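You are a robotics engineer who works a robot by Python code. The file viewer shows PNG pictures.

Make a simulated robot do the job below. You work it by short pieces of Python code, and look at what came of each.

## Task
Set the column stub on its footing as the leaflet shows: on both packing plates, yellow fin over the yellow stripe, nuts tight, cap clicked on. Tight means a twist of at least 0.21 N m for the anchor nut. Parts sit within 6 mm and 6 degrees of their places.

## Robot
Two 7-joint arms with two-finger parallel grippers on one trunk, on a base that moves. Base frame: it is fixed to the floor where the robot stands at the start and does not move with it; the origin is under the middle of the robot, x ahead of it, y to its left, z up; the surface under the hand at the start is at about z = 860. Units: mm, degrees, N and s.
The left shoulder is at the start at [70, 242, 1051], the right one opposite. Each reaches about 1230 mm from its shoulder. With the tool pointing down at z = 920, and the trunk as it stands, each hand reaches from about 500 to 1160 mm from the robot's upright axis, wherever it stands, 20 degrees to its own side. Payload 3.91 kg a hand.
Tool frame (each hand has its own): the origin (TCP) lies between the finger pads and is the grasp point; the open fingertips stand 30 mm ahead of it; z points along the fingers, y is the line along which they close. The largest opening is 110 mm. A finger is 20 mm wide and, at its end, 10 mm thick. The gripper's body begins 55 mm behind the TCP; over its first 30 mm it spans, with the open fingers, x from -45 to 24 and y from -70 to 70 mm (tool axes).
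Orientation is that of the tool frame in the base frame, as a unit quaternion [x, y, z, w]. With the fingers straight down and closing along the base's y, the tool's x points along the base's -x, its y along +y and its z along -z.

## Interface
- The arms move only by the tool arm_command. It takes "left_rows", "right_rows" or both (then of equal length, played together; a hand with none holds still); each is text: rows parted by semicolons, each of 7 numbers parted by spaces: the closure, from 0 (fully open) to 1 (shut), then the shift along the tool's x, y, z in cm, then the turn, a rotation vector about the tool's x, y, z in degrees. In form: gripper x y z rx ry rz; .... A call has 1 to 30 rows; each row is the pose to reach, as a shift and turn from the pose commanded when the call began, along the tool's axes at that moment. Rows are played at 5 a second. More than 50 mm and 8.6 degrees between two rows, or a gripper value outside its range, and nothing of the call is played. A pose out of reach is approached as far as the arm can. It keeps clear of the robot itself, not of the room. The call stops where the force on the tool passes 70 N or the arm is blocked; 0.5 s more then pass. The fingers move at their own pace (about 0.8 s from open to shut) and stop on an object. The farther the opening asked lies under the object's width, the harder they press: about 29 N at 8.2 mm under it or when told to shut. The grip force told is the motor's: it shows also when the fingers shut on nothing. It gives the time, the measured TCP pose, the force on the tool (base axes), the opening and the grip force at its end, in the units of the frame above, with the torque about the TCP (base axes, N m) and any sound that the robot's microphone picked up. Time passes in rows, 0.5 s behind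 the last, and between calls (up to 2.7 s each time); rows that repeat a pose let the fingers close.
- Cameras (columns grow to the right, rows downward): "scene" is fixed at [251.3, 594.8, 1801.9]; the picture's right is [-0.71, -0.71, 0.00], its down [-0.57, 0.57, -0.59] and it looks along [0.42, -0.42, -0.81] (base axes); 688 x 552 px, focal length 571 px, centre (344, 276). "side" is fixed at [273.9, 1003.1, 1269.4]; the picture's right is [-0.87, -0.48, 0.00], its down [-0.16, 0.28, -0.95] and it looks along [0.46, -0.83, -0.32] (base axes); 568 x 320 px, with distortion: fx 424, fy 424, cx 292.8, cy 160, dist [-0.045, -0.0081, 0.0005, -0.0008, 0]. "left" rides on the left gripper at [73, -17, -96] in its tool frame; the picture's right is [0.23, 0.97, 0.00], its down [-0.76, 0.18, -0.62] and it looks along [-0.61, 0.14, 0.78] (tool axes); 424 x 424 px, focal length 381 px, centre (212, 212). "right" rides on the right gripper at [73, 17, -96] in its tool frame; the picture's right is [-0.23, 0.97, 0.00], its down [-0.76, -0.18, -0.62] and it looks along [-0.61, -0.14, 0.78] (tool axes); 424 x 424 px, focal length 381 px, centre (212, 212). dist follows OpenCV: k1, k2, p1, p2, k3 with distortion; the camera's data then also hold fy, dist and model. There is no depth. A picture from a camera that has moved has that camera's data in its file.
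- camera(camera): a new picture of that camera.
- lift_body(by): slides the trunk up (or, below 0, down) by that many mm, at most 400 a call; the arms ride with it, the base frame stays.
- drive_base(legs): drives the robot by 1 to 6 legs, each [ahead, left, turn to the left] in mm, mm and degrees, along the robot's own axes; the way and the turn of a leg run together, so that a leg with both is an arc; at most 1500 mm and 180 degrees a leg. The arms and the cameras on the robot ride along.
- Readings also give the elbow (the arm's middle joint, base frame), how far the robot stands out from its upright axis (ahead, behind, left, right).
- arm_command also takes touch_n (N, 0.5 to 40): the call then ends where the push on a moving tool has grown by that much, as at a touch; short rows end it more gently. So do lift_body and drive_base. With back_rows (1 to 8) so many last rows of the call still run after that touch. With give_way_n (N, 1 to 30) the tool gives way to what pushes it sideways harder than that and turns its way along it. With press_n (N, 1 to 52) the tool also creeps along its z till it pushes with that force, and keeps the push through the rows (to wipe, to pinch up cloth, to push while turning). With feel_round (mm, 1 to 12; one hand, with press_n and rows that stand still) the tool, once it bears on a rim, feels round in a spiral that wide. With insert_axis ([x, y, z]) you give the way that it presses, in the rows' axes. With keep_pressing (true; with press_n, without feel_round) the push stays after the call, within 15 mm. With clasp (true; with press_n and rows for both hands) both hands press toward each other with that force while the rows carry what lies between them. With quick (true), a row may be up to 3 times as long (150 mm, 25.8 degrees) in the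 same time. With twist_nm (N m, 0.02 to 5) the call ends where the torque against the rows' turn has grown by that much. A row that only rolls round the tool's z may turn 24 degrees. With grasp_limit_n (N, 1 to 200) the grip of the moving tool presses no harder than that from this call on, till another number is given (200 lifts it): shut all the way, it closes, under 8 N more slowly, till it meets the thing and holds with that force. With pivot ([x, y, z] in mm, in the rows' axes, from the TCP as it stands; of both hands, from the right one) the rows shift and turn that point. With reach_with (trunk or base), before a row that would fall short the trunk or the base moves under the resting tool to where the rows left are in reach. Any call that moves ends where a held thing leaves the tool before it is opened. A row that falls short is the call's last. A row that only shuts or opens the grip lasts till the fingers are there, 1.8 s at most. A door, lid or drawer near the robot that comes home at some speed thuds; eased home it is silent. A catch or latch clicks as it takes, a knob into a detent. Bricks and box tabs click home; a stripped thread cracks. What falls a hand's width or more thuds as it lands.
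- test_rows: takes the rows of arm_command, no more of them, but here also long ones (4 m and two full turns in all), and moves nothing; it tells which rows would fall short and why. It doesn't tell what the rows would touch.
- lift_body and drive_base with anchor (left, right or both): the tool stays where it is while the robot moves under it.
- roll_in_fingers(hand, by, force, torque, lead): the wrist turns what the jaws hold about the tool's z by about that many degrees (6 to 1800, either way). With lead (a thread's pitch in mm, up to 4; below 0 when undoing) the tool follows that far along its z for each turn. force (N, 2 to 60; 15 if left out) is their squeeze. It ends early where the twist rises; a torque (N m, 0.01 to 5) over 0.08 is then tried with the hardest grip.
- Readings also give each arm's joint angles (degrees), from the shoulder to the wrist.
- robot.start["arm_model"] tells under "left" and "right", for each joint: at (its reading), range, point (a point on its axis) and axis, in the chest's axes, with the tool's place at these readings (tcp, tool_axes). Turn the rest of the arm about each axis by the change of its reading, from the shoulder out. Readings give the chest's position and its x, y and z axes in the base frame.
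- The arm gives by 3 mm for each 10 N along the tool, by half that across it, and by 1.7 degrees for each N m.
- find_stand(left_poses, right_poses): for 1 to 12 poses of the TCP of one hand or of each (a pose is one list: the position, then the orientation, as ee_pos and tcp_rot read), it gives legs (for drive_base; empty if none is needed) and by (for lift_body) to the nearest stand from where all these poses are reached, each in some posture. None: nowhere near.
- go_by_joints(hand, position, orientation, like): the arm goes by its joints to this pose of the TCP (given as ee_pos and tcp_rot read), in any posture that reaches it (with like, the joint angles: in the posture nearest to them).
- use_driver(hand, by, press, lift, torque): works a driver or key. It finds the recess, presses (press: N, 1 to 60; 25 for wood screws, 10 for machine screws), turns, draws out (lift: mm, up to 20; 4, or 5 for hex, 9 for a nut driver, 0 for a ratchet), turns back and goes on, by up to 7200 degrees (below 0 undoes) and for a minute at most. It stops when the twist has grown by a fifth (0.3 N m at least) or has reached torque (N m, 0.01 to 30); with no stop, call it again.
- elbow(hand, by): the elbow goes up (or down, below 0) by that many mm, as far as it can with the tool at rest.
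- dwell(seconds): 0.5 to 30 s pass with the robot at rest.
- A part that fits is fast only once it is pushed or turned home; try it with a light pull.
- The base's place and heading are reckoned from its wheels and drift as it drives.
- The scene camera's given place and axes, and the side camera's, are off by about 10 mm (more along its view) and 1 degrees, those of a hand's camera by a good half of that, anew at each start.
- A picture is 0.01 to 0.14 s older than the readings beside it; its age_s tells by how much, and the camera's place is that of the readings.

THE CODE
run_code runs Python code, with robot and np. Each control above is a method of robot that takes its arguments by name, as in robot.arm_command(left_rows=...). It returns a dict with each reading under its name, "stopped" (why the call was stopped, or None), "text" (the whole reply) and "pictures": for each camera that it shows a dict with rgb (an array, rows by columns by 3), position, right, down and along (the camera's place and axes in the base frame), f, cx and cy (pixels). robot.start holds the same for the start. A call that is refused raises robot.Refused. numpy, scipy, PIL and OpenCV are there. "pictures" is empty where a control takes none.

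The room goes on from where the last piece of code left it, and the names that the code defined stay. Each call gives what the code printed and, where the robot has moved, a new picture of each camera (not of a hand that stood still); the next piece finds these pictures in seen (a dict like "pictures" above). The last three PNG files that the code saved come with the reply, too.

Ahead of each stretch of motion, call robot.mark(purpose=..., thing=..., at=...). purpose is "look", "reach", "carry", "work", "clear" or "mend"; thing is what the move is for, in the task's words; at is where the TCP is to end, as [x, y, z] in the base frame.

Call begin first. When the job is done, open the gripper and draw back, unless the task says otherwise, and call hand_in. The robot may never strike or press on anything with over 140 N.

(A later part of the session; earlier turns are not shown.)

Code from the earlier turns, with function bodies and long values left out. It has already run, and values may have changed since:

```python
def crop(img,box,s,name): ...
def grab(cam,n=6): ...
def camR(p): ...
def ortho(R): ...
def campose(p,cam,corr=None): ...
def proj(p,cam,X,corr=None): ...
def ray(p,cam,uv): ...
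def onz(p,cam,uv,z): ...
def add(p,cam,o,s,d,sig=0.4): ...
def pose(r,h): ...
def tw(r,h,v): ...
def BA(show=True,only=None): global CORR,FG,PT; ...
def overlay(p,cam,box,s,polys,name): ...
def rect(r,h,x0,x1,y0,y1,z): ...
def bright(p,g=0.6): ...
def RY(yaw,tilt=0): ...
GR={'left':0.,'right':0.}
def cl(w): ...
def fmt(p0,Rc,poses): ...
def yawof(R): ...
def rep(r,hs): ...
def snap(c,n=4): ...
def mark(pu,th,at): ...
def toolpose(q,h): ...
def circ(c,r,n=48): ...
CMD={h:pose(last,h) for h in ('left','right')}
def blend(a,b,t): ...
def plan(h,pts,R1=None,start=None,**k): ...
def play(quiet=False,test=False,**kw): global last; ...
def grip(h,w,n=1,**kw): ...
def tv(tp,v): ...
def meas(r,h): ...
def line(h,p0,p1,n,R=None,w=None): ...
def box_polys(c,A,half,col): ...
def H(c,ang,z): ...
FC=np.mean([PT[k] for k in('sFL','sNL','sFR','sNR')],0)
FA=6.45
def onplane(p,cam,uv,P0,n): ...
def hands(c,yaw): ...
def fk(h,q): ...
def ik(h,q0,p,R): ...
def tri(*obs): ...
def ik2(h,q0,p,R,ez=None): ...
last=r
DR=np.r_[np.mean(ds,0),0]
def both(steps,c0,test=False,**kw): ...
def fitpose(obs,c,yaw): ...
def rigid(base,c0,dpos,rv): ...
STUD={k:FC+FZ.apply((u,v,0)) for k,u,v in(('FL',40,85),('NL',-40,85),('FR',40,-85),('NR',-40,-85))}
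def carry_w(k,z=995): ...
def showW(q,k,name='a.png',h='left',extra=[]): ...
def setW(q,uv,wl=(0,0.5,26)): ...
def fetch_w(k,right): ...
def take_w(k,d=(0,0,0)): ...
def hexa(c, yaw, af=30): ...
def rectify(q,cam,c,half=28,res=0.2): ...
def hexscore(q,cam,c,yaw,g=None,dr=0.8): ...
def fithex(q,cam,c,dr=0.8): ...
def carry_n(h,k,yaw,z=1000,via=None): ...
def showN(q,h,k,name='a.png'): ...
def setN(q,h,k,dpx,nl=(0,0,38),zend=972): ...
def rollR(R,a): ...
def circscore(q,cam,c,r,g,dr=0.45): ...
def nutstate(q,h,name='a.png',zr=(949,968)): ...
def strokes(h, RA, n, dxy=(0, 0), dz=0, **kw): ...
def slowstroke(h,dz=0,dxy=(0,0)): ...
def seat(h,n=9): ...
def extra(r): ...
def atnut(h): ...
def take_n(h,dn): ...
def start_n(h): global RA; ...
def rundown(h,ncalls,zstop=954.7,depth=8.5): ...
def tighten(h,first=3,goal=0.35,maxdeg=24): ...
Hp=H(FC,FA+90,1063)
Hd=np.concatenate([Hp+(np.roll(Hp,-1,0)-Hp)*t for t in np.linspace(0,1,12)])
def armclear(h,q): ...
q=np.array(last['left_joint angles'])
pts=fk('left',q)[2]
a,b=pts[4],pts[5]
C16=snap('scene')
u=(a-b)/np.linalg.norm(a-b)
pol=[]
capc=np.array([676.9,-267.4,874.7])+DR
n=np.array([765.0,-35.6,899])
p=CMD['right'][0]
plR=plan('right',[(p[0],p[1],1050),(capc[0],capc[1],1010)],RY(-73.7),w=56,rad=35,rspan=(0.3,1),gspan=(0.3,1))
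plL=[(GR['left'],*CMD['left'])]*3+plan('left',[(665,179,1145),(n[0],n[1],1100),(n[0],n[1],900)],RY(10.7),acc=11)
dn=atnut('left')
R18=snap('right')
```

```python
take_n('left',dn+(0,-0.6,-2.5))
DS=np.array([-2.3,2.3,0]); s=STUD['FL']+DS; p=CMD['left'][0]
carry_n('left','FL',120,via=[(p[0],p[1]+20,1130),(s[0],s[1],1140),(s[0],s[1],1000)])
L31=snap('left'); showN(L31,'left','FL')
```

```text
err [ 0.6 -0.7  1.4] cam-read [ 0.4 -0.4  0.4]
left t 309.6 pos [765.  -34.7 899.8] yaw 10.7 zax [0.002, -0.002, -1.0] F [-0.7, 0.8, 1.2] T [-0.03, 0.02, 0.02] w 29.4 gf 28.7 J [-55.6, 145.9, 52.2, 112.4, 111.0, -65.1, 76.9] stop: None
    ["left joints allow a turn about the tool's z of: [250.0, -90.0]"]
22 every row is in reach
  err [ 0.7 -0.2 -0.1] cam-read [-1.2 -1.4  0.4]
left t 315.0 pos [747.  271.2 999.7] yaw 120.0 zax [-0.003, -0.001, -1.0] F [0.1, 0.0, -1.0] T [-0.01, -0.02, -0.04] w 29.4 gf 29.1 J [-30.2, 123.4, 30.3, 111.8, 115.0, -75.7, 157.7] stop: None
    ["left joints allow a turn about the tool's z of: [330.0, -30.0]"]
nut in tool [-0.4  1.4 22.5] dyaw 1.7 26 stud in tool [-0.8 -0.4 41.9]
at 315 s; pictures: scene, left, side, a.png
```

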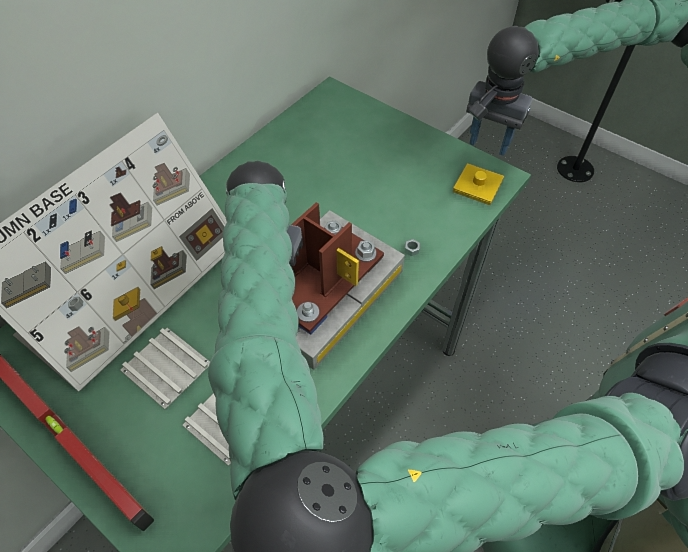

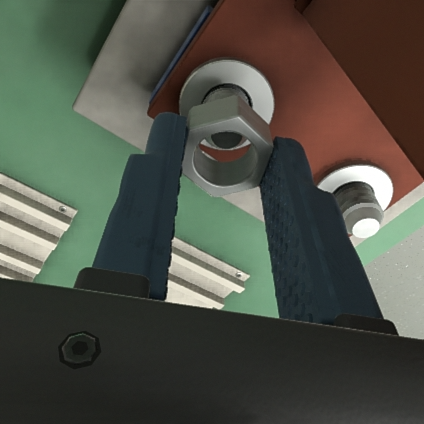

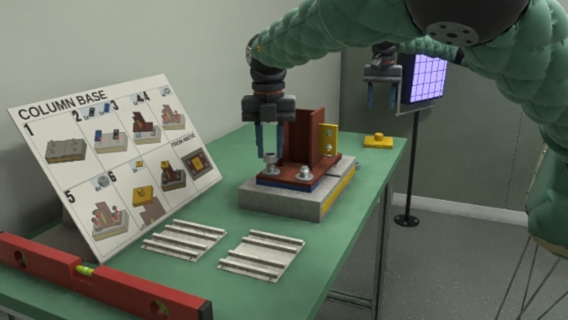

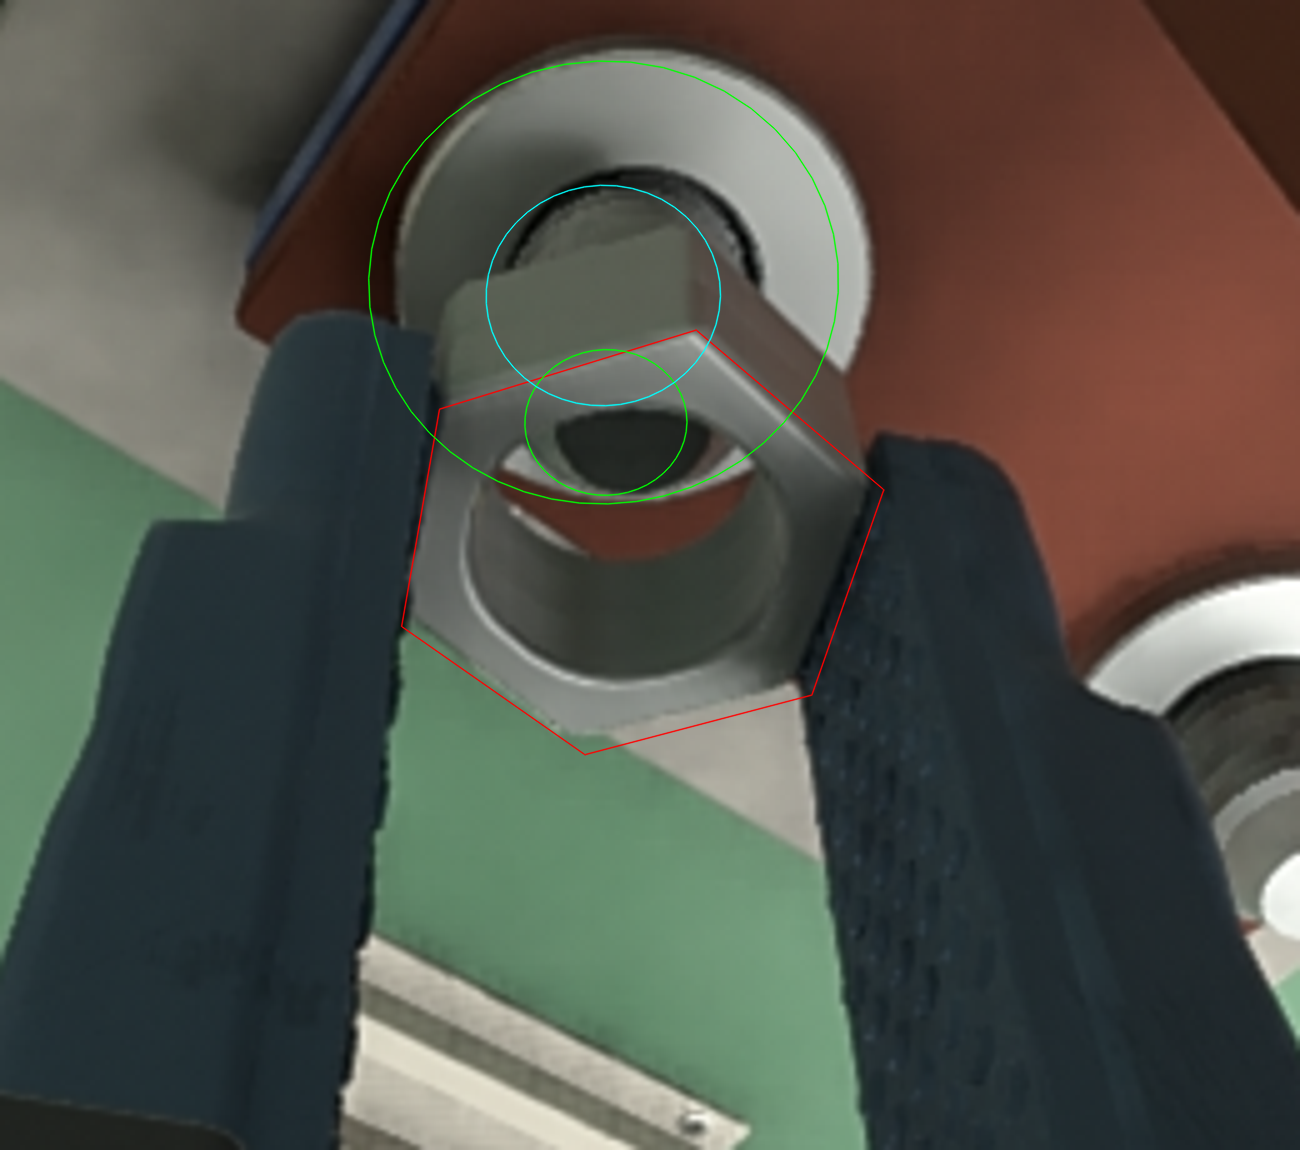

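```python
r=setN(L31,'left','FL',(27,-4),(0.1,0.9,38),zend=981)
if 985<r['left_ee_pos'][2]<991: ok=start_n('left')
```

```text
stud [744.3 268.9 936.2] d [-0.8 -0.4  0. ]
  err [-0.2 -0.8 12.9] cam-read [-0.5  0.3  1.1]
left t 316.6 pos [745.2 269.3 993.3] yaw 120.0 zax [-0.002, 0.001, -1.0] F [-0.8, 0.2, -0.6] T [-0.01, 0.01, 0.01] w 29.4 gf 29.0 J [-30.4, 123.4, 30.0, 112.2, 114.7, -75.2, 158.0] stop: stopped in row 6 (left hand): the force on the tool changed by as much as was asked; the commanded pose now lies on the row's line, as far along as the tool got
    ["left joints allow a turn about the tool's z of: [330.0, -30.0]", "stopped in row 6 (left hand): the force on the tool changed by as much as was asked; the commanded pose now lies on the row's line, as far along as the tool got"]
at 317 s; pictures: scene, left, side
```

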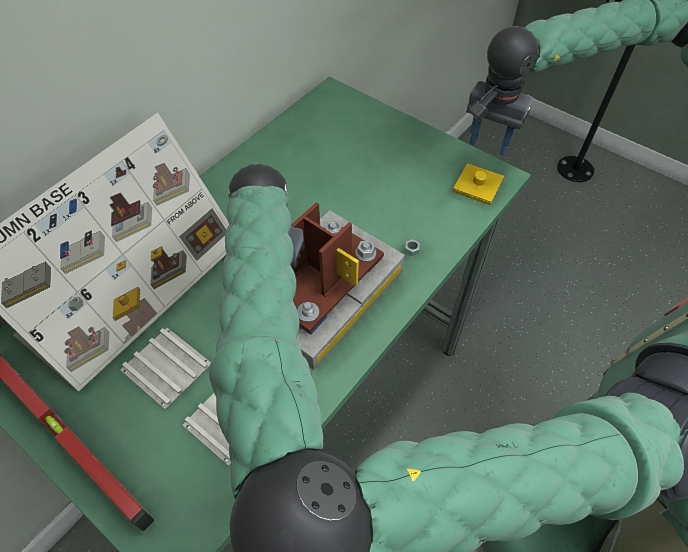

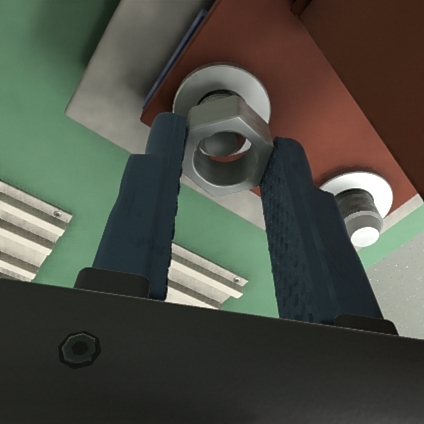

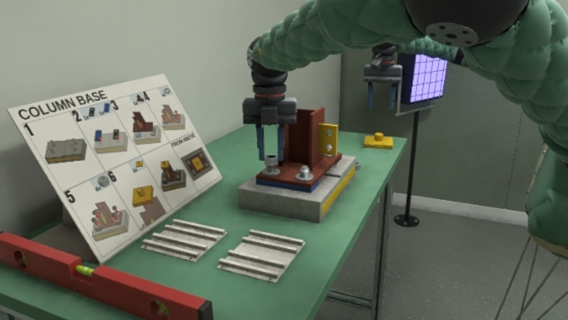

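```python
L32=snap('left'); tp=toolpose(L32,'left'); dzs=tp[0][2]-958.2
overlay(bright(L32,.8),'left',(140,50,310,220),6,[(tv(tp,circ((0.1,0.9,dzs),6.05)),(0,255,0)),(tv(tp,circ((0.1,0.9,23),10.7)),(255,0,0)),(tv(tp,circ((0.1,0.9,39),10.7)),(255,255,0)),(tv(tp,circ((0.1,0.9,dzs+21),20)),(0,255,0))],'a.png')
tp=toolpose(L31,'left'); dzs=tp[0][2]-958.2
overlay(bright(L31,.8),'left',(140,50,310,220),6,[(tv(tp,circ((0.1,0.9,dzs),6.05)),(0,255,0)),(tv(tp,circ((0.1,0.9,23),10.7)),(255,0,0)),(tv(tp,circ((0.1,0.9,39),10.7)),(255,255,0)),(tv(tp,circ((0.1,0.9,dzs+21),20)),(0,255,0))],'b.png')
```

```text
at 317 s; pictures: a.png, b.png
```

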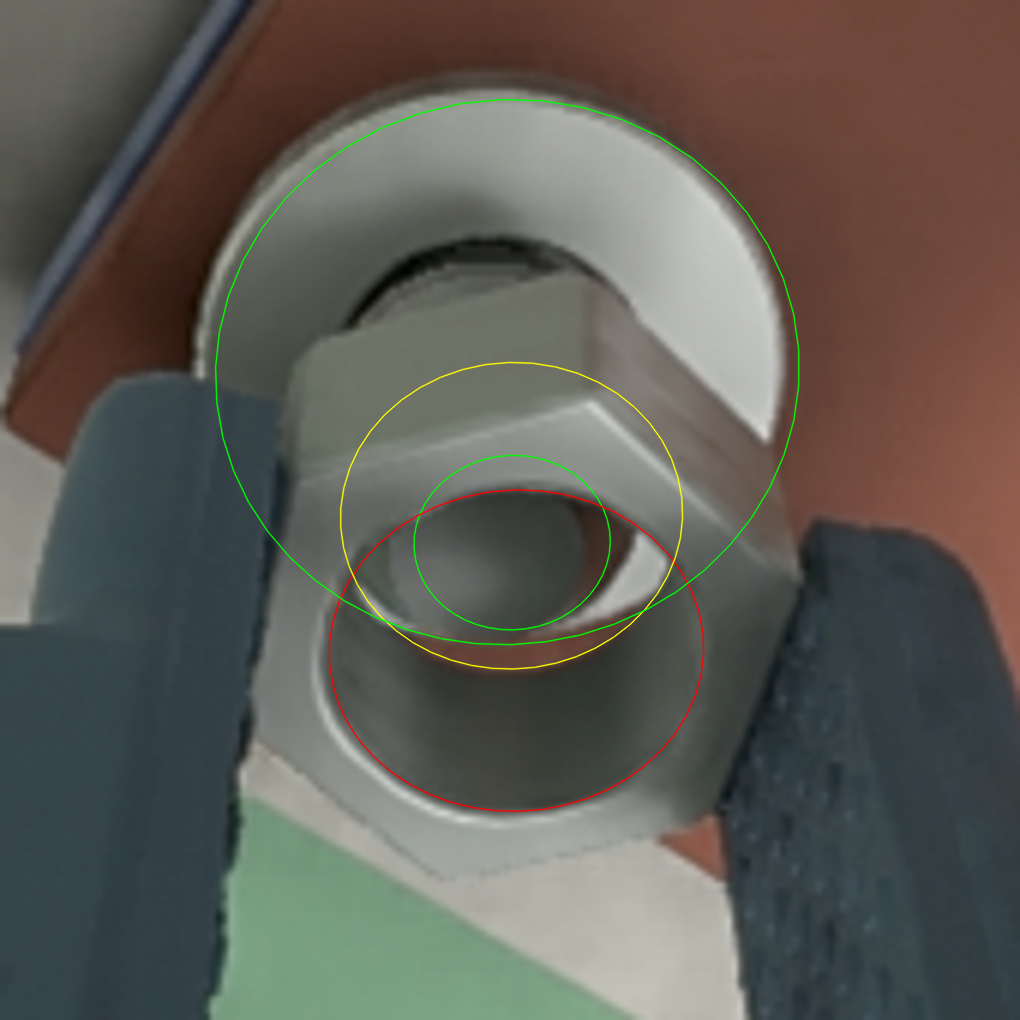

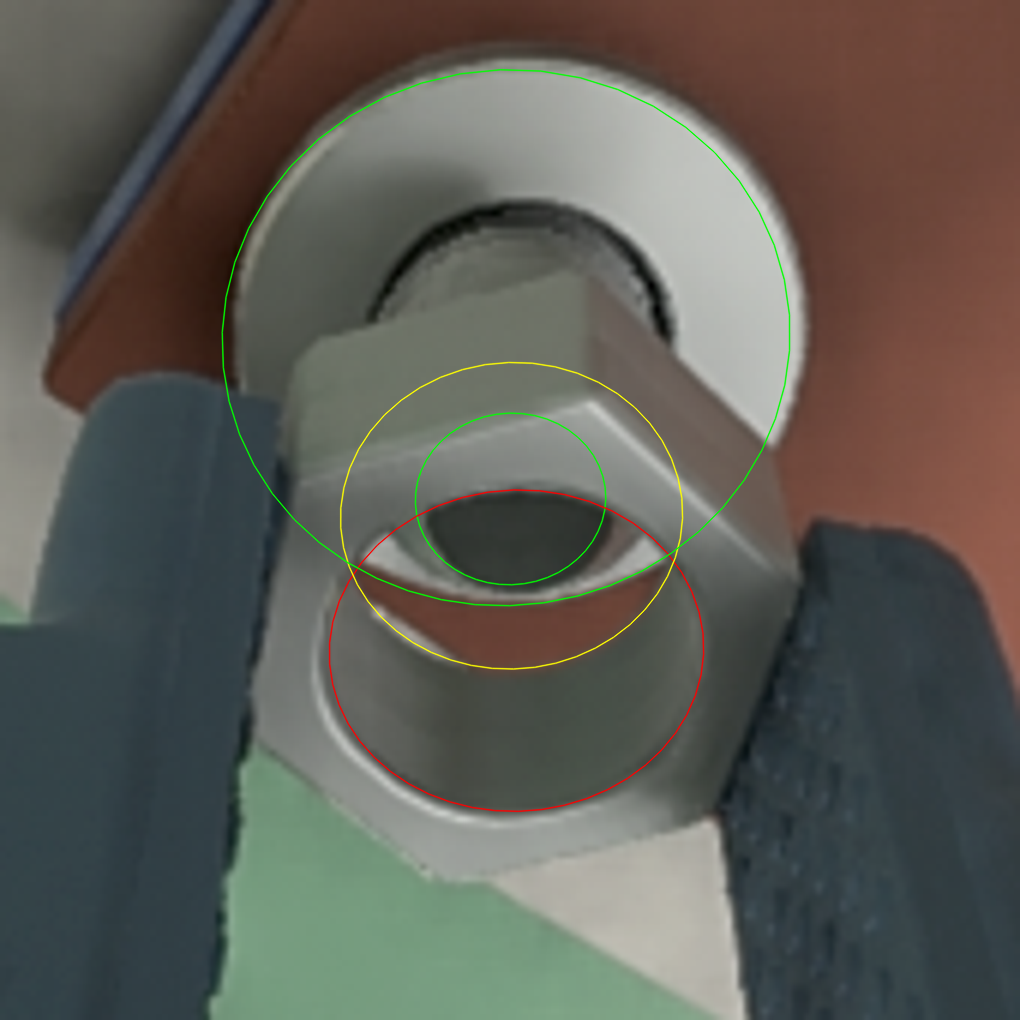

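```python
def resetN(h,dl,zend=983):
    R=CMD[h][1]; d=R.apply(dl); d[2]=0; p=CMD[h][0]+d
    r=play(touch_n=5,**{h:[(1,p,R)]+line(h,p,(p[0],p[1],zend),6,R)})
    CMD[h]=(np.array([p[0],p[1],CMD[h][0][2]]),R); return r
r=resetN('left',(-0.3,-1.1,0))
if 985<r['left_ee_pos'][2]<990.5: ok=start_n('left')
```

```text
err [ 0.5 -1.   6.2] cam-read [ 0.1  1.  -0.5]
left t 318.3 pos [746.3 269.6 989.4] yaw 120.0 zax [-0.003, -0.001, -1.0] F [-2.0, -0.8, 0.1] T [-0.04, -0.04, -0.04] w 29.4 gf 29.0 J [-30.7, 123.4, 29.8, 112.1, 114.6, -74.8, 157.9] stop: stopped in row 6 (left hand): the force on the tool changed by as much as was asked; the commanded pose now lies on the row's line, as far along as the tool got
    ["left joints allow a turn about the tool's z of: [330.0, -30.0]", "stopped in row 6 (left hand): the force on the tool changed by as much as was asked; the commanded pose now lies on the row's line, as far along as the tool got"]
   stud-tool [-0.7 -0.3] tool z 988.9 nut top 965.8 depth 6.9 dyaw 2
  err [ 0.5 -1.   0.4] cam-read [0.1 1.1 1.1]
left t 320.0 pos [746.3 269.5 989. ] yaw 60.0 zax [0.001, 0.003, -1.0] F [1.8, -0.4, 3.3] T [0.0, 0.06, 0.03] w 29.3 gf 29.0 J [-34.2, 120.4, 35.3, 112.3, 111.7, -78.1, 99.5] stop: None
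    ["left joints allow a turn about the tool's z of: [270.0, -90.0]"]
  err [-0.4 -0.1 -0.4] cam-read [ 0.8 -0.6  0.9]
left t 329.5 pos [745.3 271.2 987.7] yaw 59.9 zax [-0.001, 0.002, -1.0] F [1.5, 2.5, 2.1] T [0.07, -0.02, -0.02] w 29.4 gf 29.1 J [-31.0, 123.3, 29.9, 112.2, 114.2, -74.7, 98.1] stop: None
    ["left joints allow a turn about the tool's z of: [270.0, -90.0]"]
   stud-tool [-0.5  1.2] tool z 988.6 nut top 963.8 depth 5.2 dyaw -1
at 329 s; pictures: scene, left, side, b.png, a.png
```

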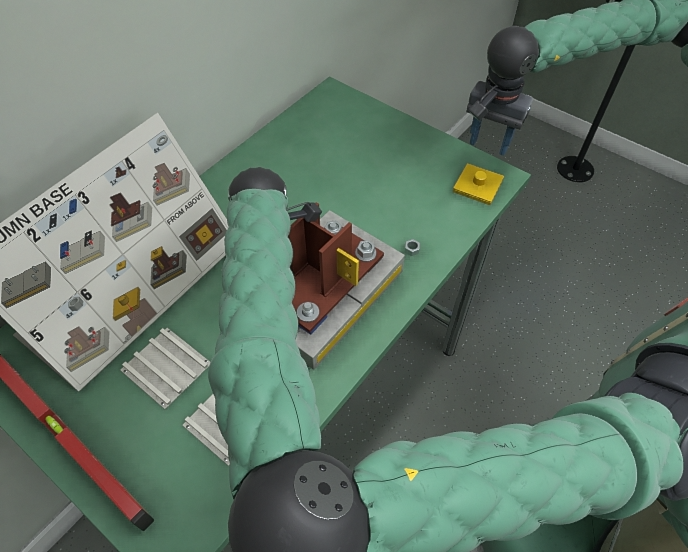

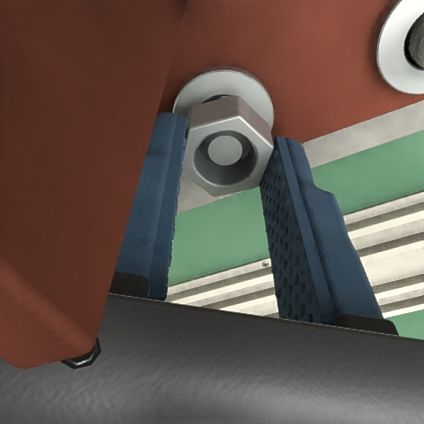

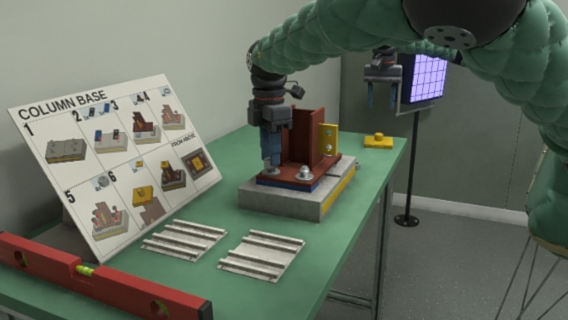

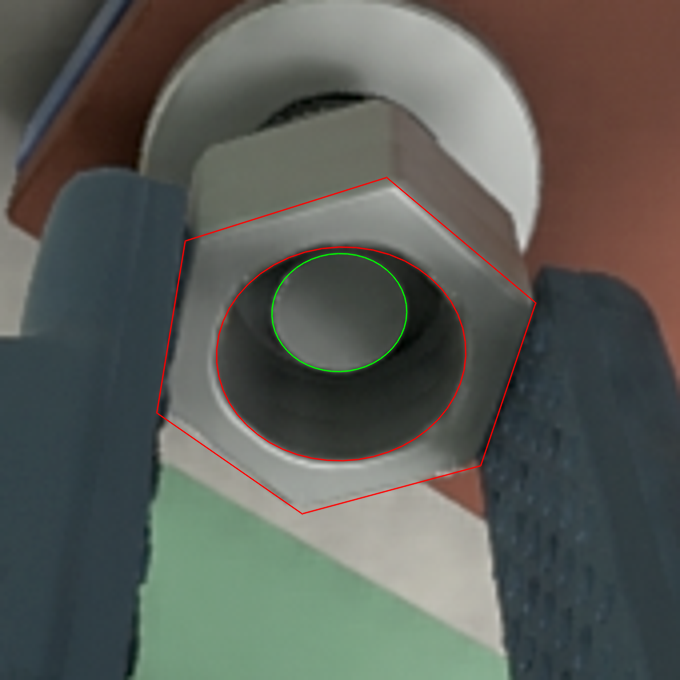

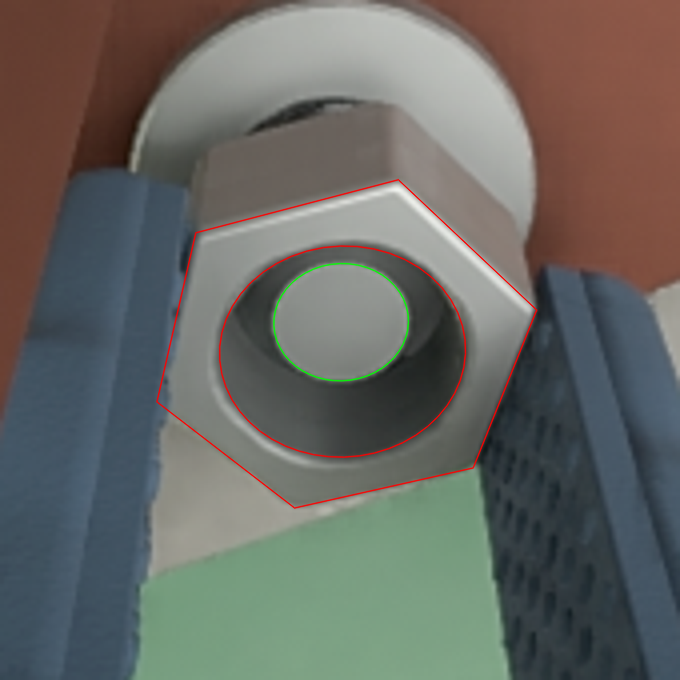

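```python
if rundown('left',8): seat('left',5)
```

```text
stud-tool [-0.5  1.2] tool z 988.6 nut top 963.8 depth 5.2 dyaw -1
t 337.2 pos [746.3, 270.3, 985.4] F [0.7, 2.3, 0.0] T [0.02, -0.01, 0.02] w 29.3 yaw 59.7 []
   stud-tool [-0.6  0.9] tool z 985.2 nut top 962.6 depth 7.4 dyaw 0
t 344.9 pos [745.3, 270.7, 982.8] F [4.3, -1.6, 0.3] T [0.05, -0.01, 0.01] w 29.3 yaw 59.8 []
   stud-tool [-0.4  0.6] tool z 982.3 nut top 961.4 depth 9.1 dyaw 1
t 353.8 pos [745.4, 270.5, 982.7] F [-1.4, -0.2, 1.5] T [0.03, -0.01, 0.03] w 29.4 yaw 59.6 []
   stud-tool [-0.4  1.3] tool z 982.9 nut top 960.1 depth 7.2 dyaw 0
t 361.9 pos [746.9, 270.9, 978.6] F [1.1, -4.7, -0.8] T [0.01, -0.06, 0.04] w 29.4 yaw 59.7 []
   stud-tool [-0.2  1.4] tool z 980.0 nut top 958.9 depth 8.9 dyaw -1
t 370.0 pos [746.6, 270.2, 979.9] F [2.1, 2.5, 0.1] T [0.03, -0.01, 0.02] w 29.3 yaw 60.0 []
   stud-tool [-0.5  0.9] tool z 979.5 nut top 957.6 depth 8.1 dyaw 0
t 377.9 pos [745.8, 270.8, 977.7] F [2.8, 3.2, 2.4] T [0.04, 0.01, 0.04] w 29.3 yaw 60.0 []
   stud-tool [-0.5  1. ] tool z 979.0 nut top 956.9 depth 7.9 dyaw 0
t 386.6 pos [745.5, 269.6, 976.5] F [-0.7, -1.3, -0.6] T [0.03, -0.03, 0.04] w 29.3 yaw 59.6 []
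   stud-tool [-0.3  1.2] tool z 976.9 nut top 955.3 depth 8.4 dyaw 1
t 394.4 pos [745.8, 269.7, 975.8] F [-3.0, -1.4, 1.3] T [-0.04, -0.03, 0.07] w 29.4 yaw 60.2 []
   stud-tool [-0.5  0.7] tool z 975.2 nut top 954.1 depth 8.9 dyaw 0
t 398.1 pos [745.9, 270.7, 974.3] F [-1.8, -4.9, 0.1] T [-0.16, 0.16, 0.0] w 29.3 yaw 59.8
   stud-tool [0.  1.7] tool z 975.3 nut top 953.7 depth 8.4 dyaw 1
t 401.9 pos [746.0, 270.7, 973.8] F [2.7, 0.2, -0.7] T [0.02, -0.06, 0.08] w 29.3 yaw 60.2
   stud-tool [-0.5  0.8] tool z 973.9 nut top 953.4 depth 9.5 dyaw 0
left t 404.9 pos [746.2 270.3 974.1] yaw 109.0 zax [0.0, 0.0, -1.0] F [-2.5, 0.7, -0.3] T [-0.06, -0.02, -0.33] w 29.4 gf 28.9 J [-29.7, 125.6, 25.6, 112.6, 115.7, -70.7, 146.0] stop: stopped in row 8 (left hand): the torque grew by the amount asked; the commanded pose is now the measured one
    ["left joints allow a turn about the tool's z of: [320.0, -40.0]", 'stopped in row 8 (left hand): the torque grew by the amount asked; the commanded pose is now the measured one']
t 404.9 pos [746.2, 270.3, 974.1] F [-2.5, 0.7, -0.3] T [-0.06, -0.02, -0.33] w 29.4 yaw 109.0
   stud-tool [-1.4  2.2] tool z 974.1 nut top 950.4 depth 6.3 dyaw -5
at 405 s; pictures: scene, left, side, a.png
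```

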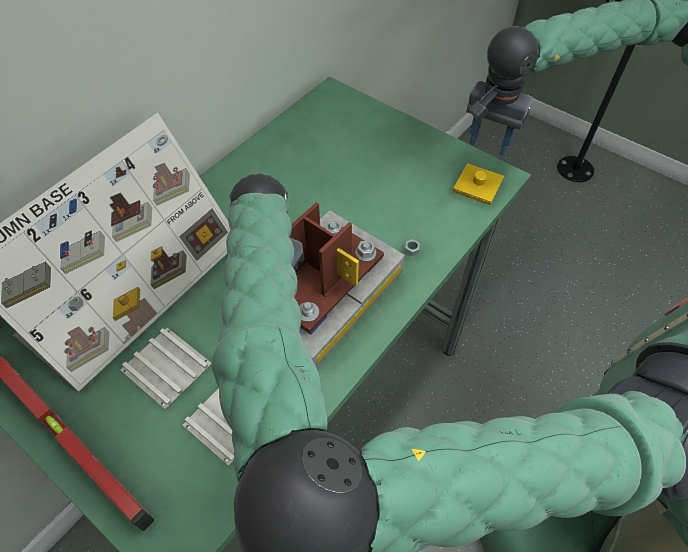

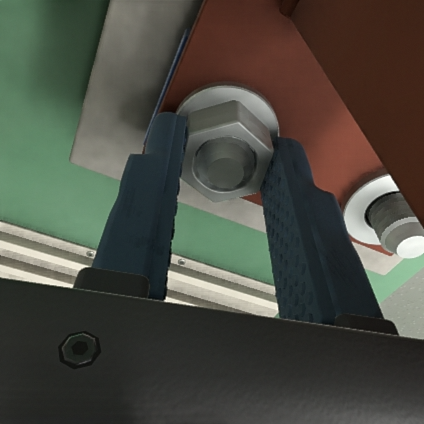

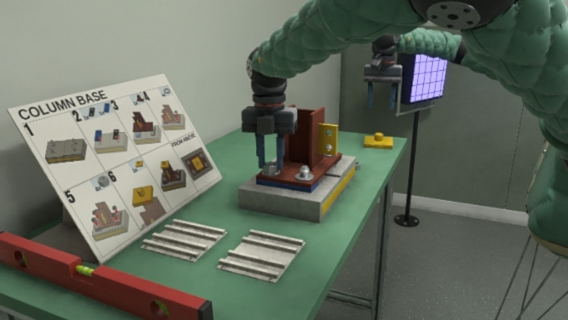

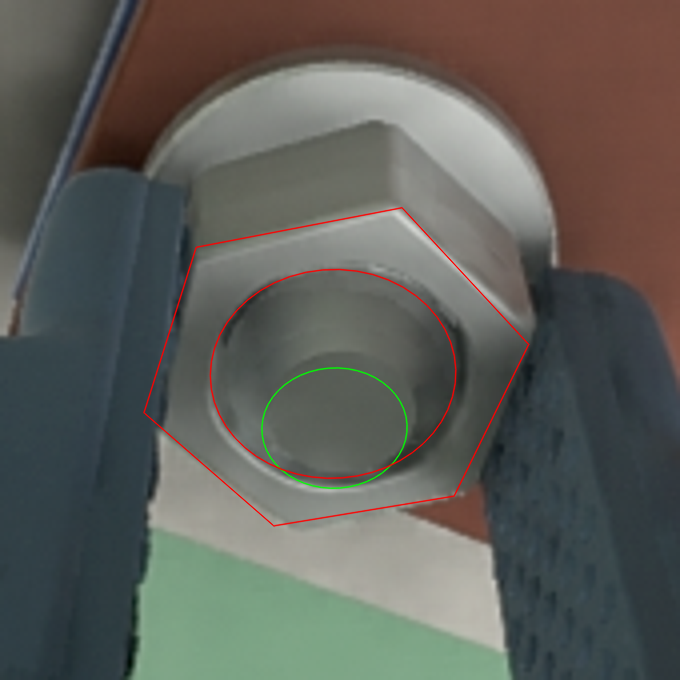

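```python
r=tighten('left',3)
if r['left_wrist_torque'][2]>=0.35:
    mark('clear','anchor nut',CMD['left'][0]+(0,0,150)); grip('left',46)
    CMD['left']=meas(last,'left'); p=CMD['left'][0]; n=np.array([662,-21.5,899.5])
    pl=plan('left',[(p[0],p[1],1135),(n[0]+5,n[1]+20,1115),n],RY(9),rspan=(0.19,0.85),acc=11,wr=8.2)
    play(left=pl,test=True); print(np.array([np.r_[x[1],yawof(x[2])] for x in pl]))
```

```text
3 T [0.1, -0.03, 0.48] F [-1.6, 0.1, 0.9] w 29.4 yaw 107.7 []
  err [-0.2 -1.5 -1.1] cam-read [-0.1 -0.7  1.8]
left t 406.1 pos [746.4 269.7 974. ] yaw 106.8 zax [0.0, -0.003, -1.0] F [-0.1, -0.3, -0.1] T [0.02, -0.01, 0.01] w 46.2 gf 0.1 J [-29.8, 125.5, 25.9, 112.7, 115.5, -70.9, 144.2] stop: None
    ["left joints allow a turn about the tool's z of: [320.0, -40.0]"]
21 every row is in reach
[[ 746.3  269.3  982.6  106.9]
 [ 746.3  269.3 1001.2  106.9]
 [ 746.3  269.3 1030.9  106.9]
 [ 746.3  269.3 1065.7  106.9]
 [ 746.3  269.1 1100.5  105.5]
 [ 741.6  253.  1128.9   97.3]
 [ 731.9  220.1 1131.4   89.1]
 [ 722.1  186.7 1128.9   81. ]
 [ 712.4  153.4 1126.4   72.8]
 [ 702.6  120.1 1124.    64.6]
 [ 692.9   86.8 1121.5   56.4]
 [ 683.1   53.4 1119.1   48.2]
 [ 673.4   20.5 1114.3   40.1]
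 [ 666.9   -2.1 1090.3   31.9]
 [ 665.6   -7.  1055.9   23.7]
 [ 664.8  -10.2 1021.3   15.5]
 [ 664.   -13.4  986.6    9. ]
 [ 663.2  -16.6  951.9    9. ]
 [ 662.6  -19.3  923.5    9. ]
 [ 662.2  -20.9  906.1    9. ]
 [ 662.   -21.5  899.5    9. ]]
at 406 s; pictures: scene, left, side
```

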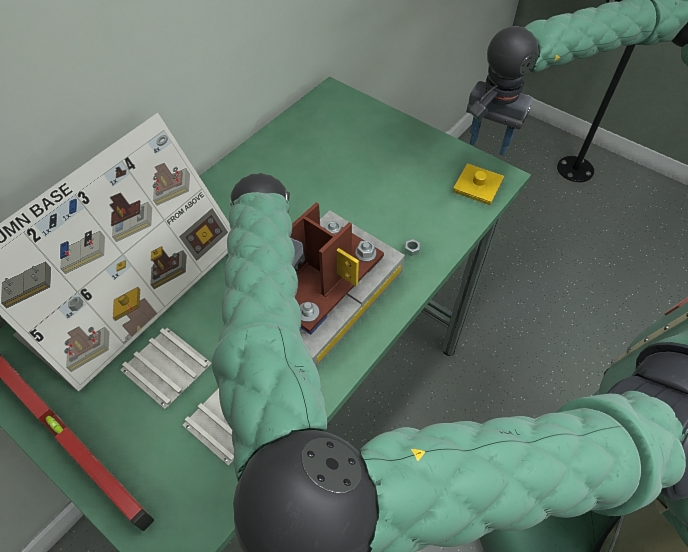

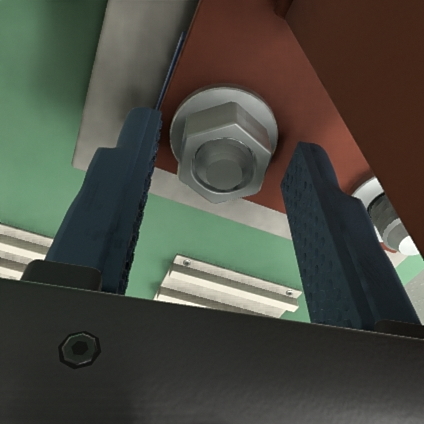

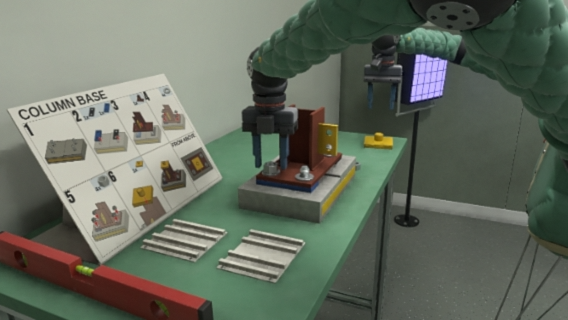

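```python
pl=plan('left',[(p[0],p[1],1135),(n[0],n[1],1115),n],RY(9),rspan=(0.19,0.85),acc=11,wr=8.2)
play(left=pl,test=True); mark('reach','anchor nut',n); play(left=pl)
dn=atnut('left')
```

```text
22 every row is in reach
  err [-3.1 -0.3 -0.9] cam-read [ 0.1  0.9 -0. ]
left t 411.0 pos [658.9 -22.2 898.6] yaw 8.8 zax [-0.0, 0.004, -1.0] F [-0.3, 0.4, 0.0] T [-0.01, -0.03, -0.04] w 46.2 gf 0.0 J [-52.4, 141.3, 51.9, 126.4, 106.8, -64.4, 84.9] stop: None
    ["left joints allow a turn about the tool's z of: [260.0, -90.0]"]
nut-tool [  3.2  -0.6 -21.8] in tool [-3.1 -1.2 21.8] dyaw 0.3058102154292861 62.03048347054302
at 411 s; pictures: scene, left, side, a.png
```

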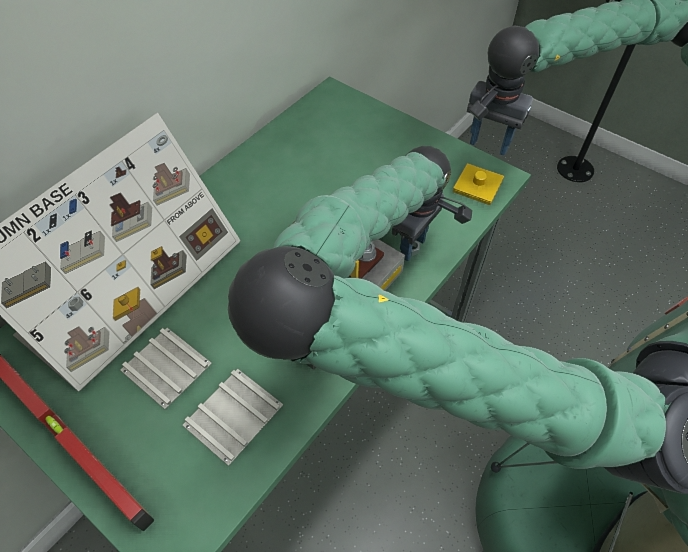

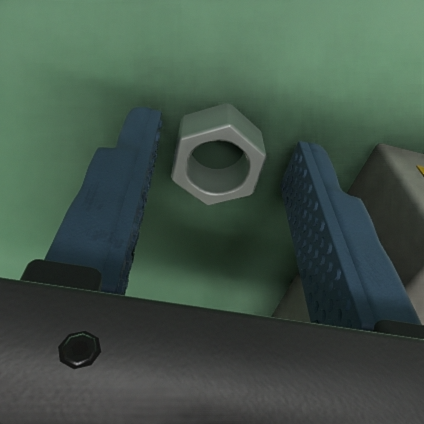

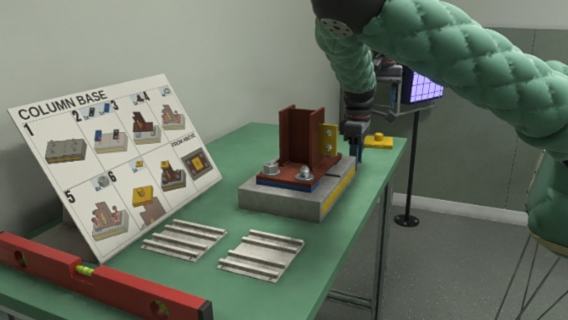

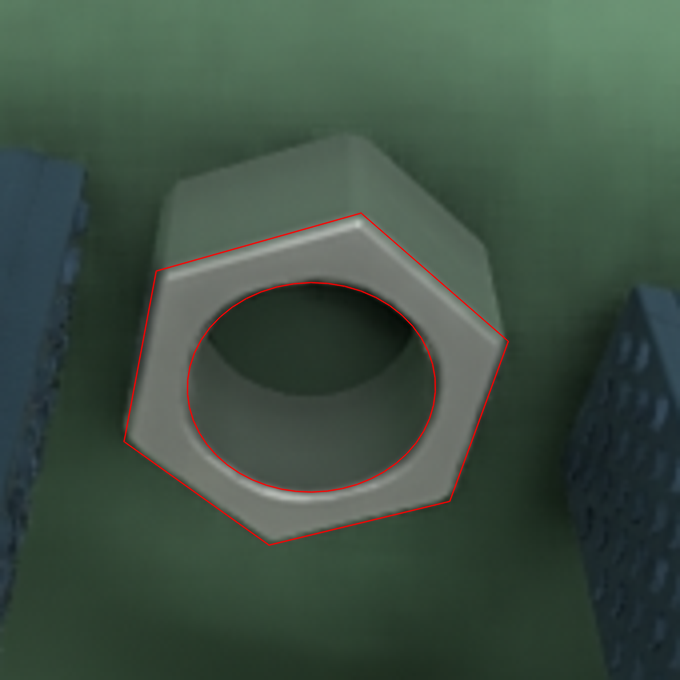

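```python
take_n('left',dn+(0,-0.7,0))
DS=np.array([-2.0,2.0,0]); s=STUD['NL']+DS; p=CMD['left'][0]
carry_n('left','NL',120,via=[(p[0],p[1]+10,1130),(s[0],s[1],1140),(s[0],s[1],1000)])
L33=snap('left')
def showL(q,name='a.png'):
    tp=toolpose(q,'left'); dzs=tp[0][2]-958.2
    overlay(bright(q,.8),'left',(140,50,310,220),6,[(tv(tp,circ((0.1,0.9,dzs),6.05)),(0,255,0)),(tv(tp,circ((0.1,0.9,23),10.7)),(255,0,0)),(tv(tp,circ((0.1,0.9,39),10.7)),(255,255,0)),(tv(tp,circ((0.1,0.9,dzs+21),20)),(0,255,0))],name)
showL(L33)
```

```text
err [-1.2  0.6 -0.5] cam-read [-0.5  0.5 -0.6]
left t 411.8 pos [661.9 -22.7 898.7] yaw 8.8 zax [0.004, 0.0, -1.0] F [-0.9, 0.4, 1.8] T [0.05, 0.06, 0.04] w 29.4 gf 29.3 J [-52.5, 141.4, 51.9, 126.0, 106.8, -64.1, 84.6] stop: None
    ["left joints allow a turn about the tool's z of: [260.0, -90.0]"]
22 every row is in reach
  err [ 1.3  1.5 -3.3] cam-read [-0.2 -2.3 -1. ]
left t 416.6 pos [667.9 264.1 997.2] yaw 119.8 zax [-0.002, 0.001, -1.0] F [0.4, -0.6, -1.0] T [0.0, -0.01, 0.01] w 29.3 gf 28.8 J [-24.3, 116.1, 29.3, 122.2, 111.1, -79.6, 164.0] stop: None
    ["left joints allow a turn about the tool's z of: [340.0, -30.0]"]
at 417 s; pictures: scene, left, side, a.png
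```

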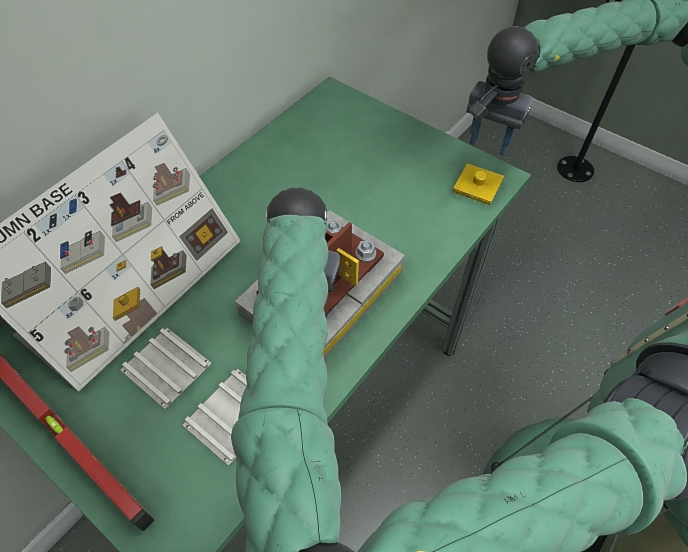

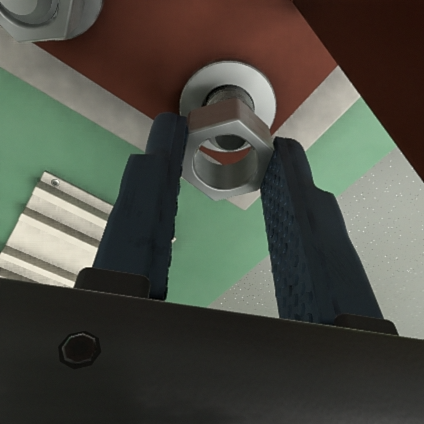

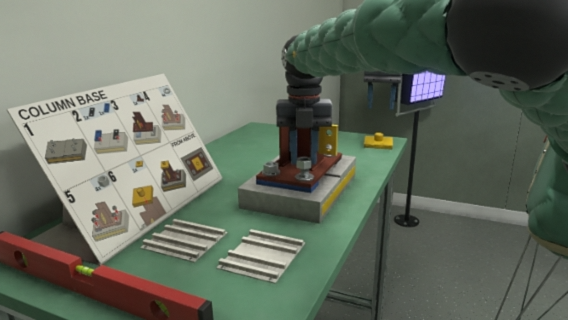

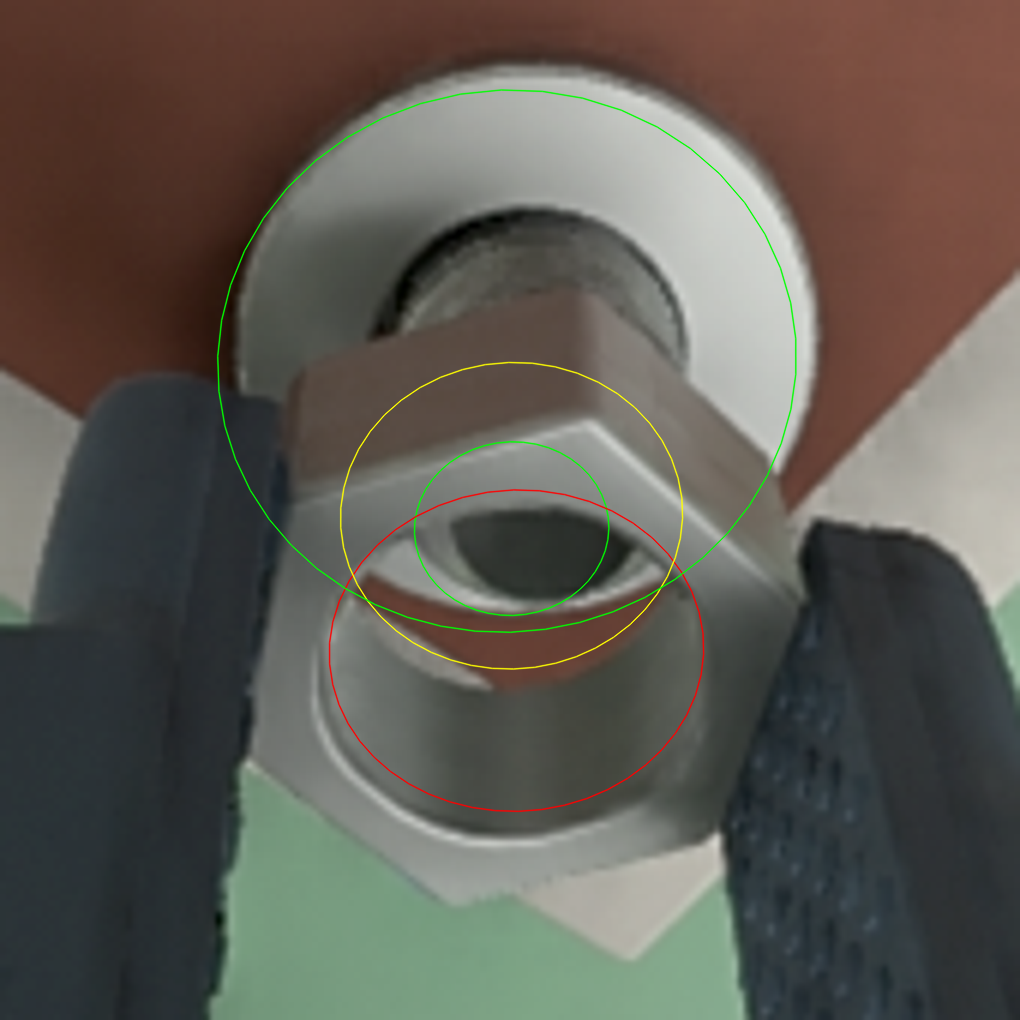

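```python
CMD['left']=(0.5*(CMD['left'][0]+meas(last,'left')[0]),CMD['left'][1])
r=resetN('left',(1.9,1.0,0))
if 985<r['left_ee_pos'][2]<990.2: ok=start_n('left')
else: showL(snap('left'))
```

```text
err [0.9 1.  9.4] cam-read [0.6 0.4 0.8]
left t 418.2 pos [668. 261. 992.] yaw 119.7 zax [-0.005, -0.001, -1.0] F [-0.6, -0.6, -0.4] T [0.01, 0.05, -0.04] w 29.3 gf 28.8 J [-25.1, 116.0, 29.8, 122.2, 110.9, -79.5, 164.2] stop: stopped in row 6 (left hand): the force on the tool changed by as much as was asked; the commanded pose now lies on the row's line, as far along as the tool got
    ["left joints allow a turn about the tool's z of: [340.0, -30.0]", "stopped in row 6 (left hand): the force on the tool changed by as much as was asked; the commanded pose now lies on the row's line, as far along as the tool got"]
at 418 s; pictures: scene, left, side, a.png
```

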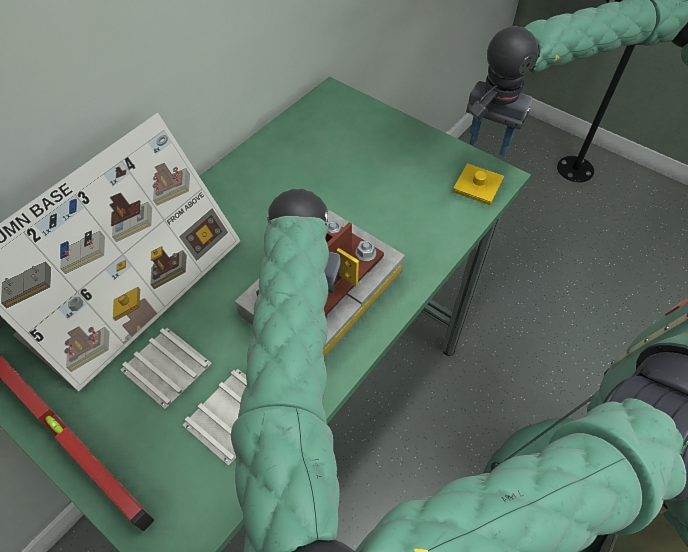

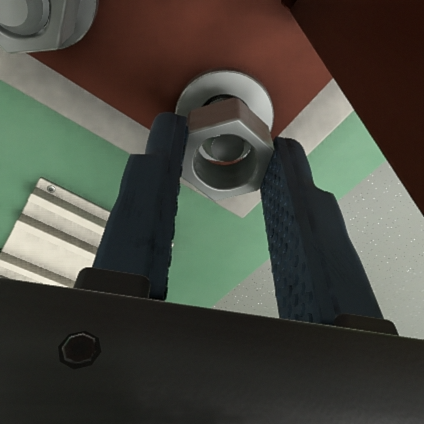

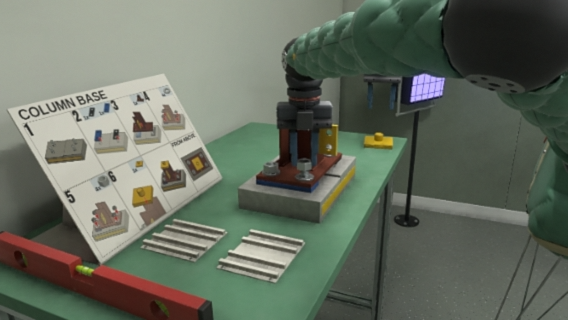

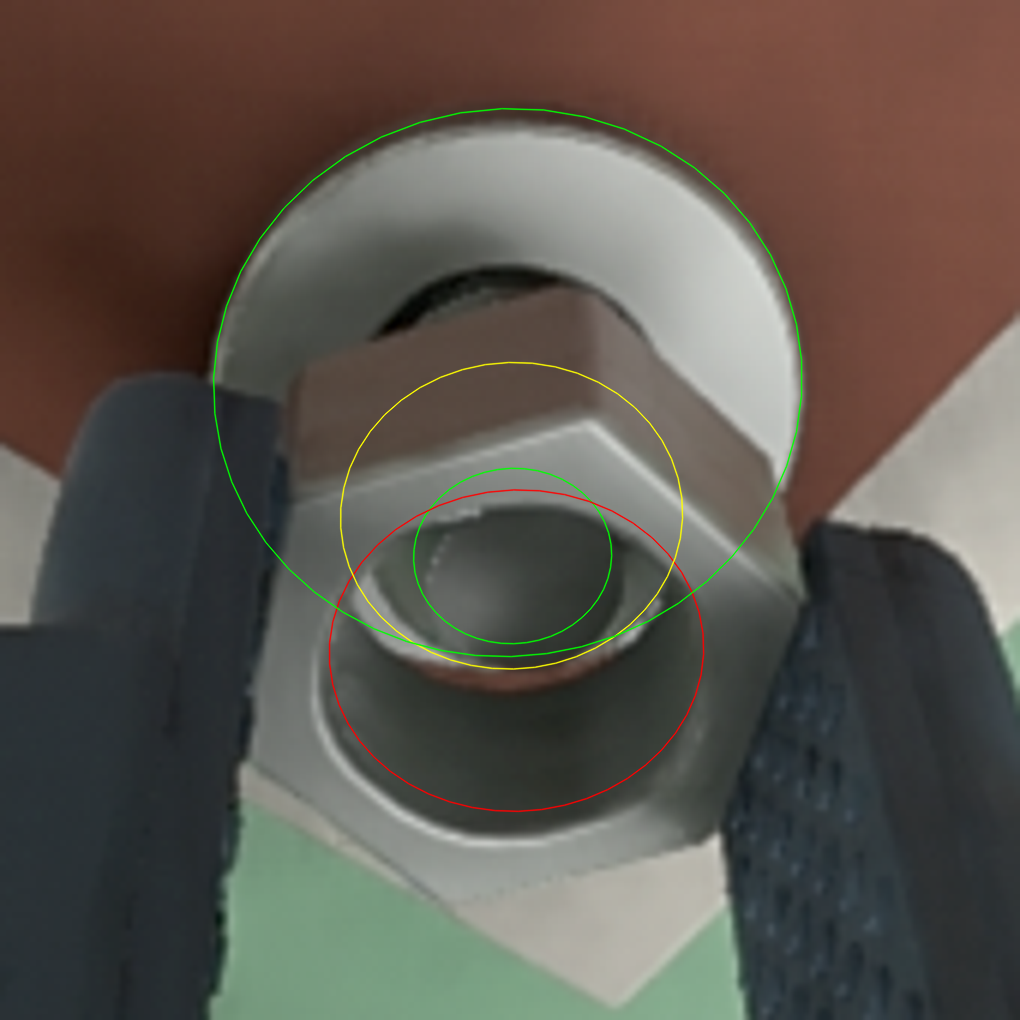

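```python
r=resetN('left',(-0.1,0.7,0))
if 985<meas(r,'left')[0][2]<989.8: ok=start_n('left')
else: showL(snap('left'))
```

```text
err [0.1 0.6 8.6] cam-read [-0.4 -0.8  0.9]
left t 419.7 pos [667.  260.9 991.2] yaw 119.7 zax [-0.004, 0.0, -1.0] F [-2.2, 1.1, -2.1] T [0.05, 0.05, -0.01] w 29.3 gf 28.8 J [-24.7, 116.4, 29.1, 122.4, 111.0, -79.0, 164.2] stop: stopped in row 5 (left hand): the force on the tool changed by as much as was asked; the commanded pose now lies on the row's line, as far along as the tool got
    ["left joints allow a turn about the tool's z of: [340.0, -30.0]", "stopped in row 5 (left hand): the force on the tool changed by as much as was asked; the commanded pose now lies on the row's line, as far along as the tool got"]
at 420 s; pictures: scene, side, a.png
```

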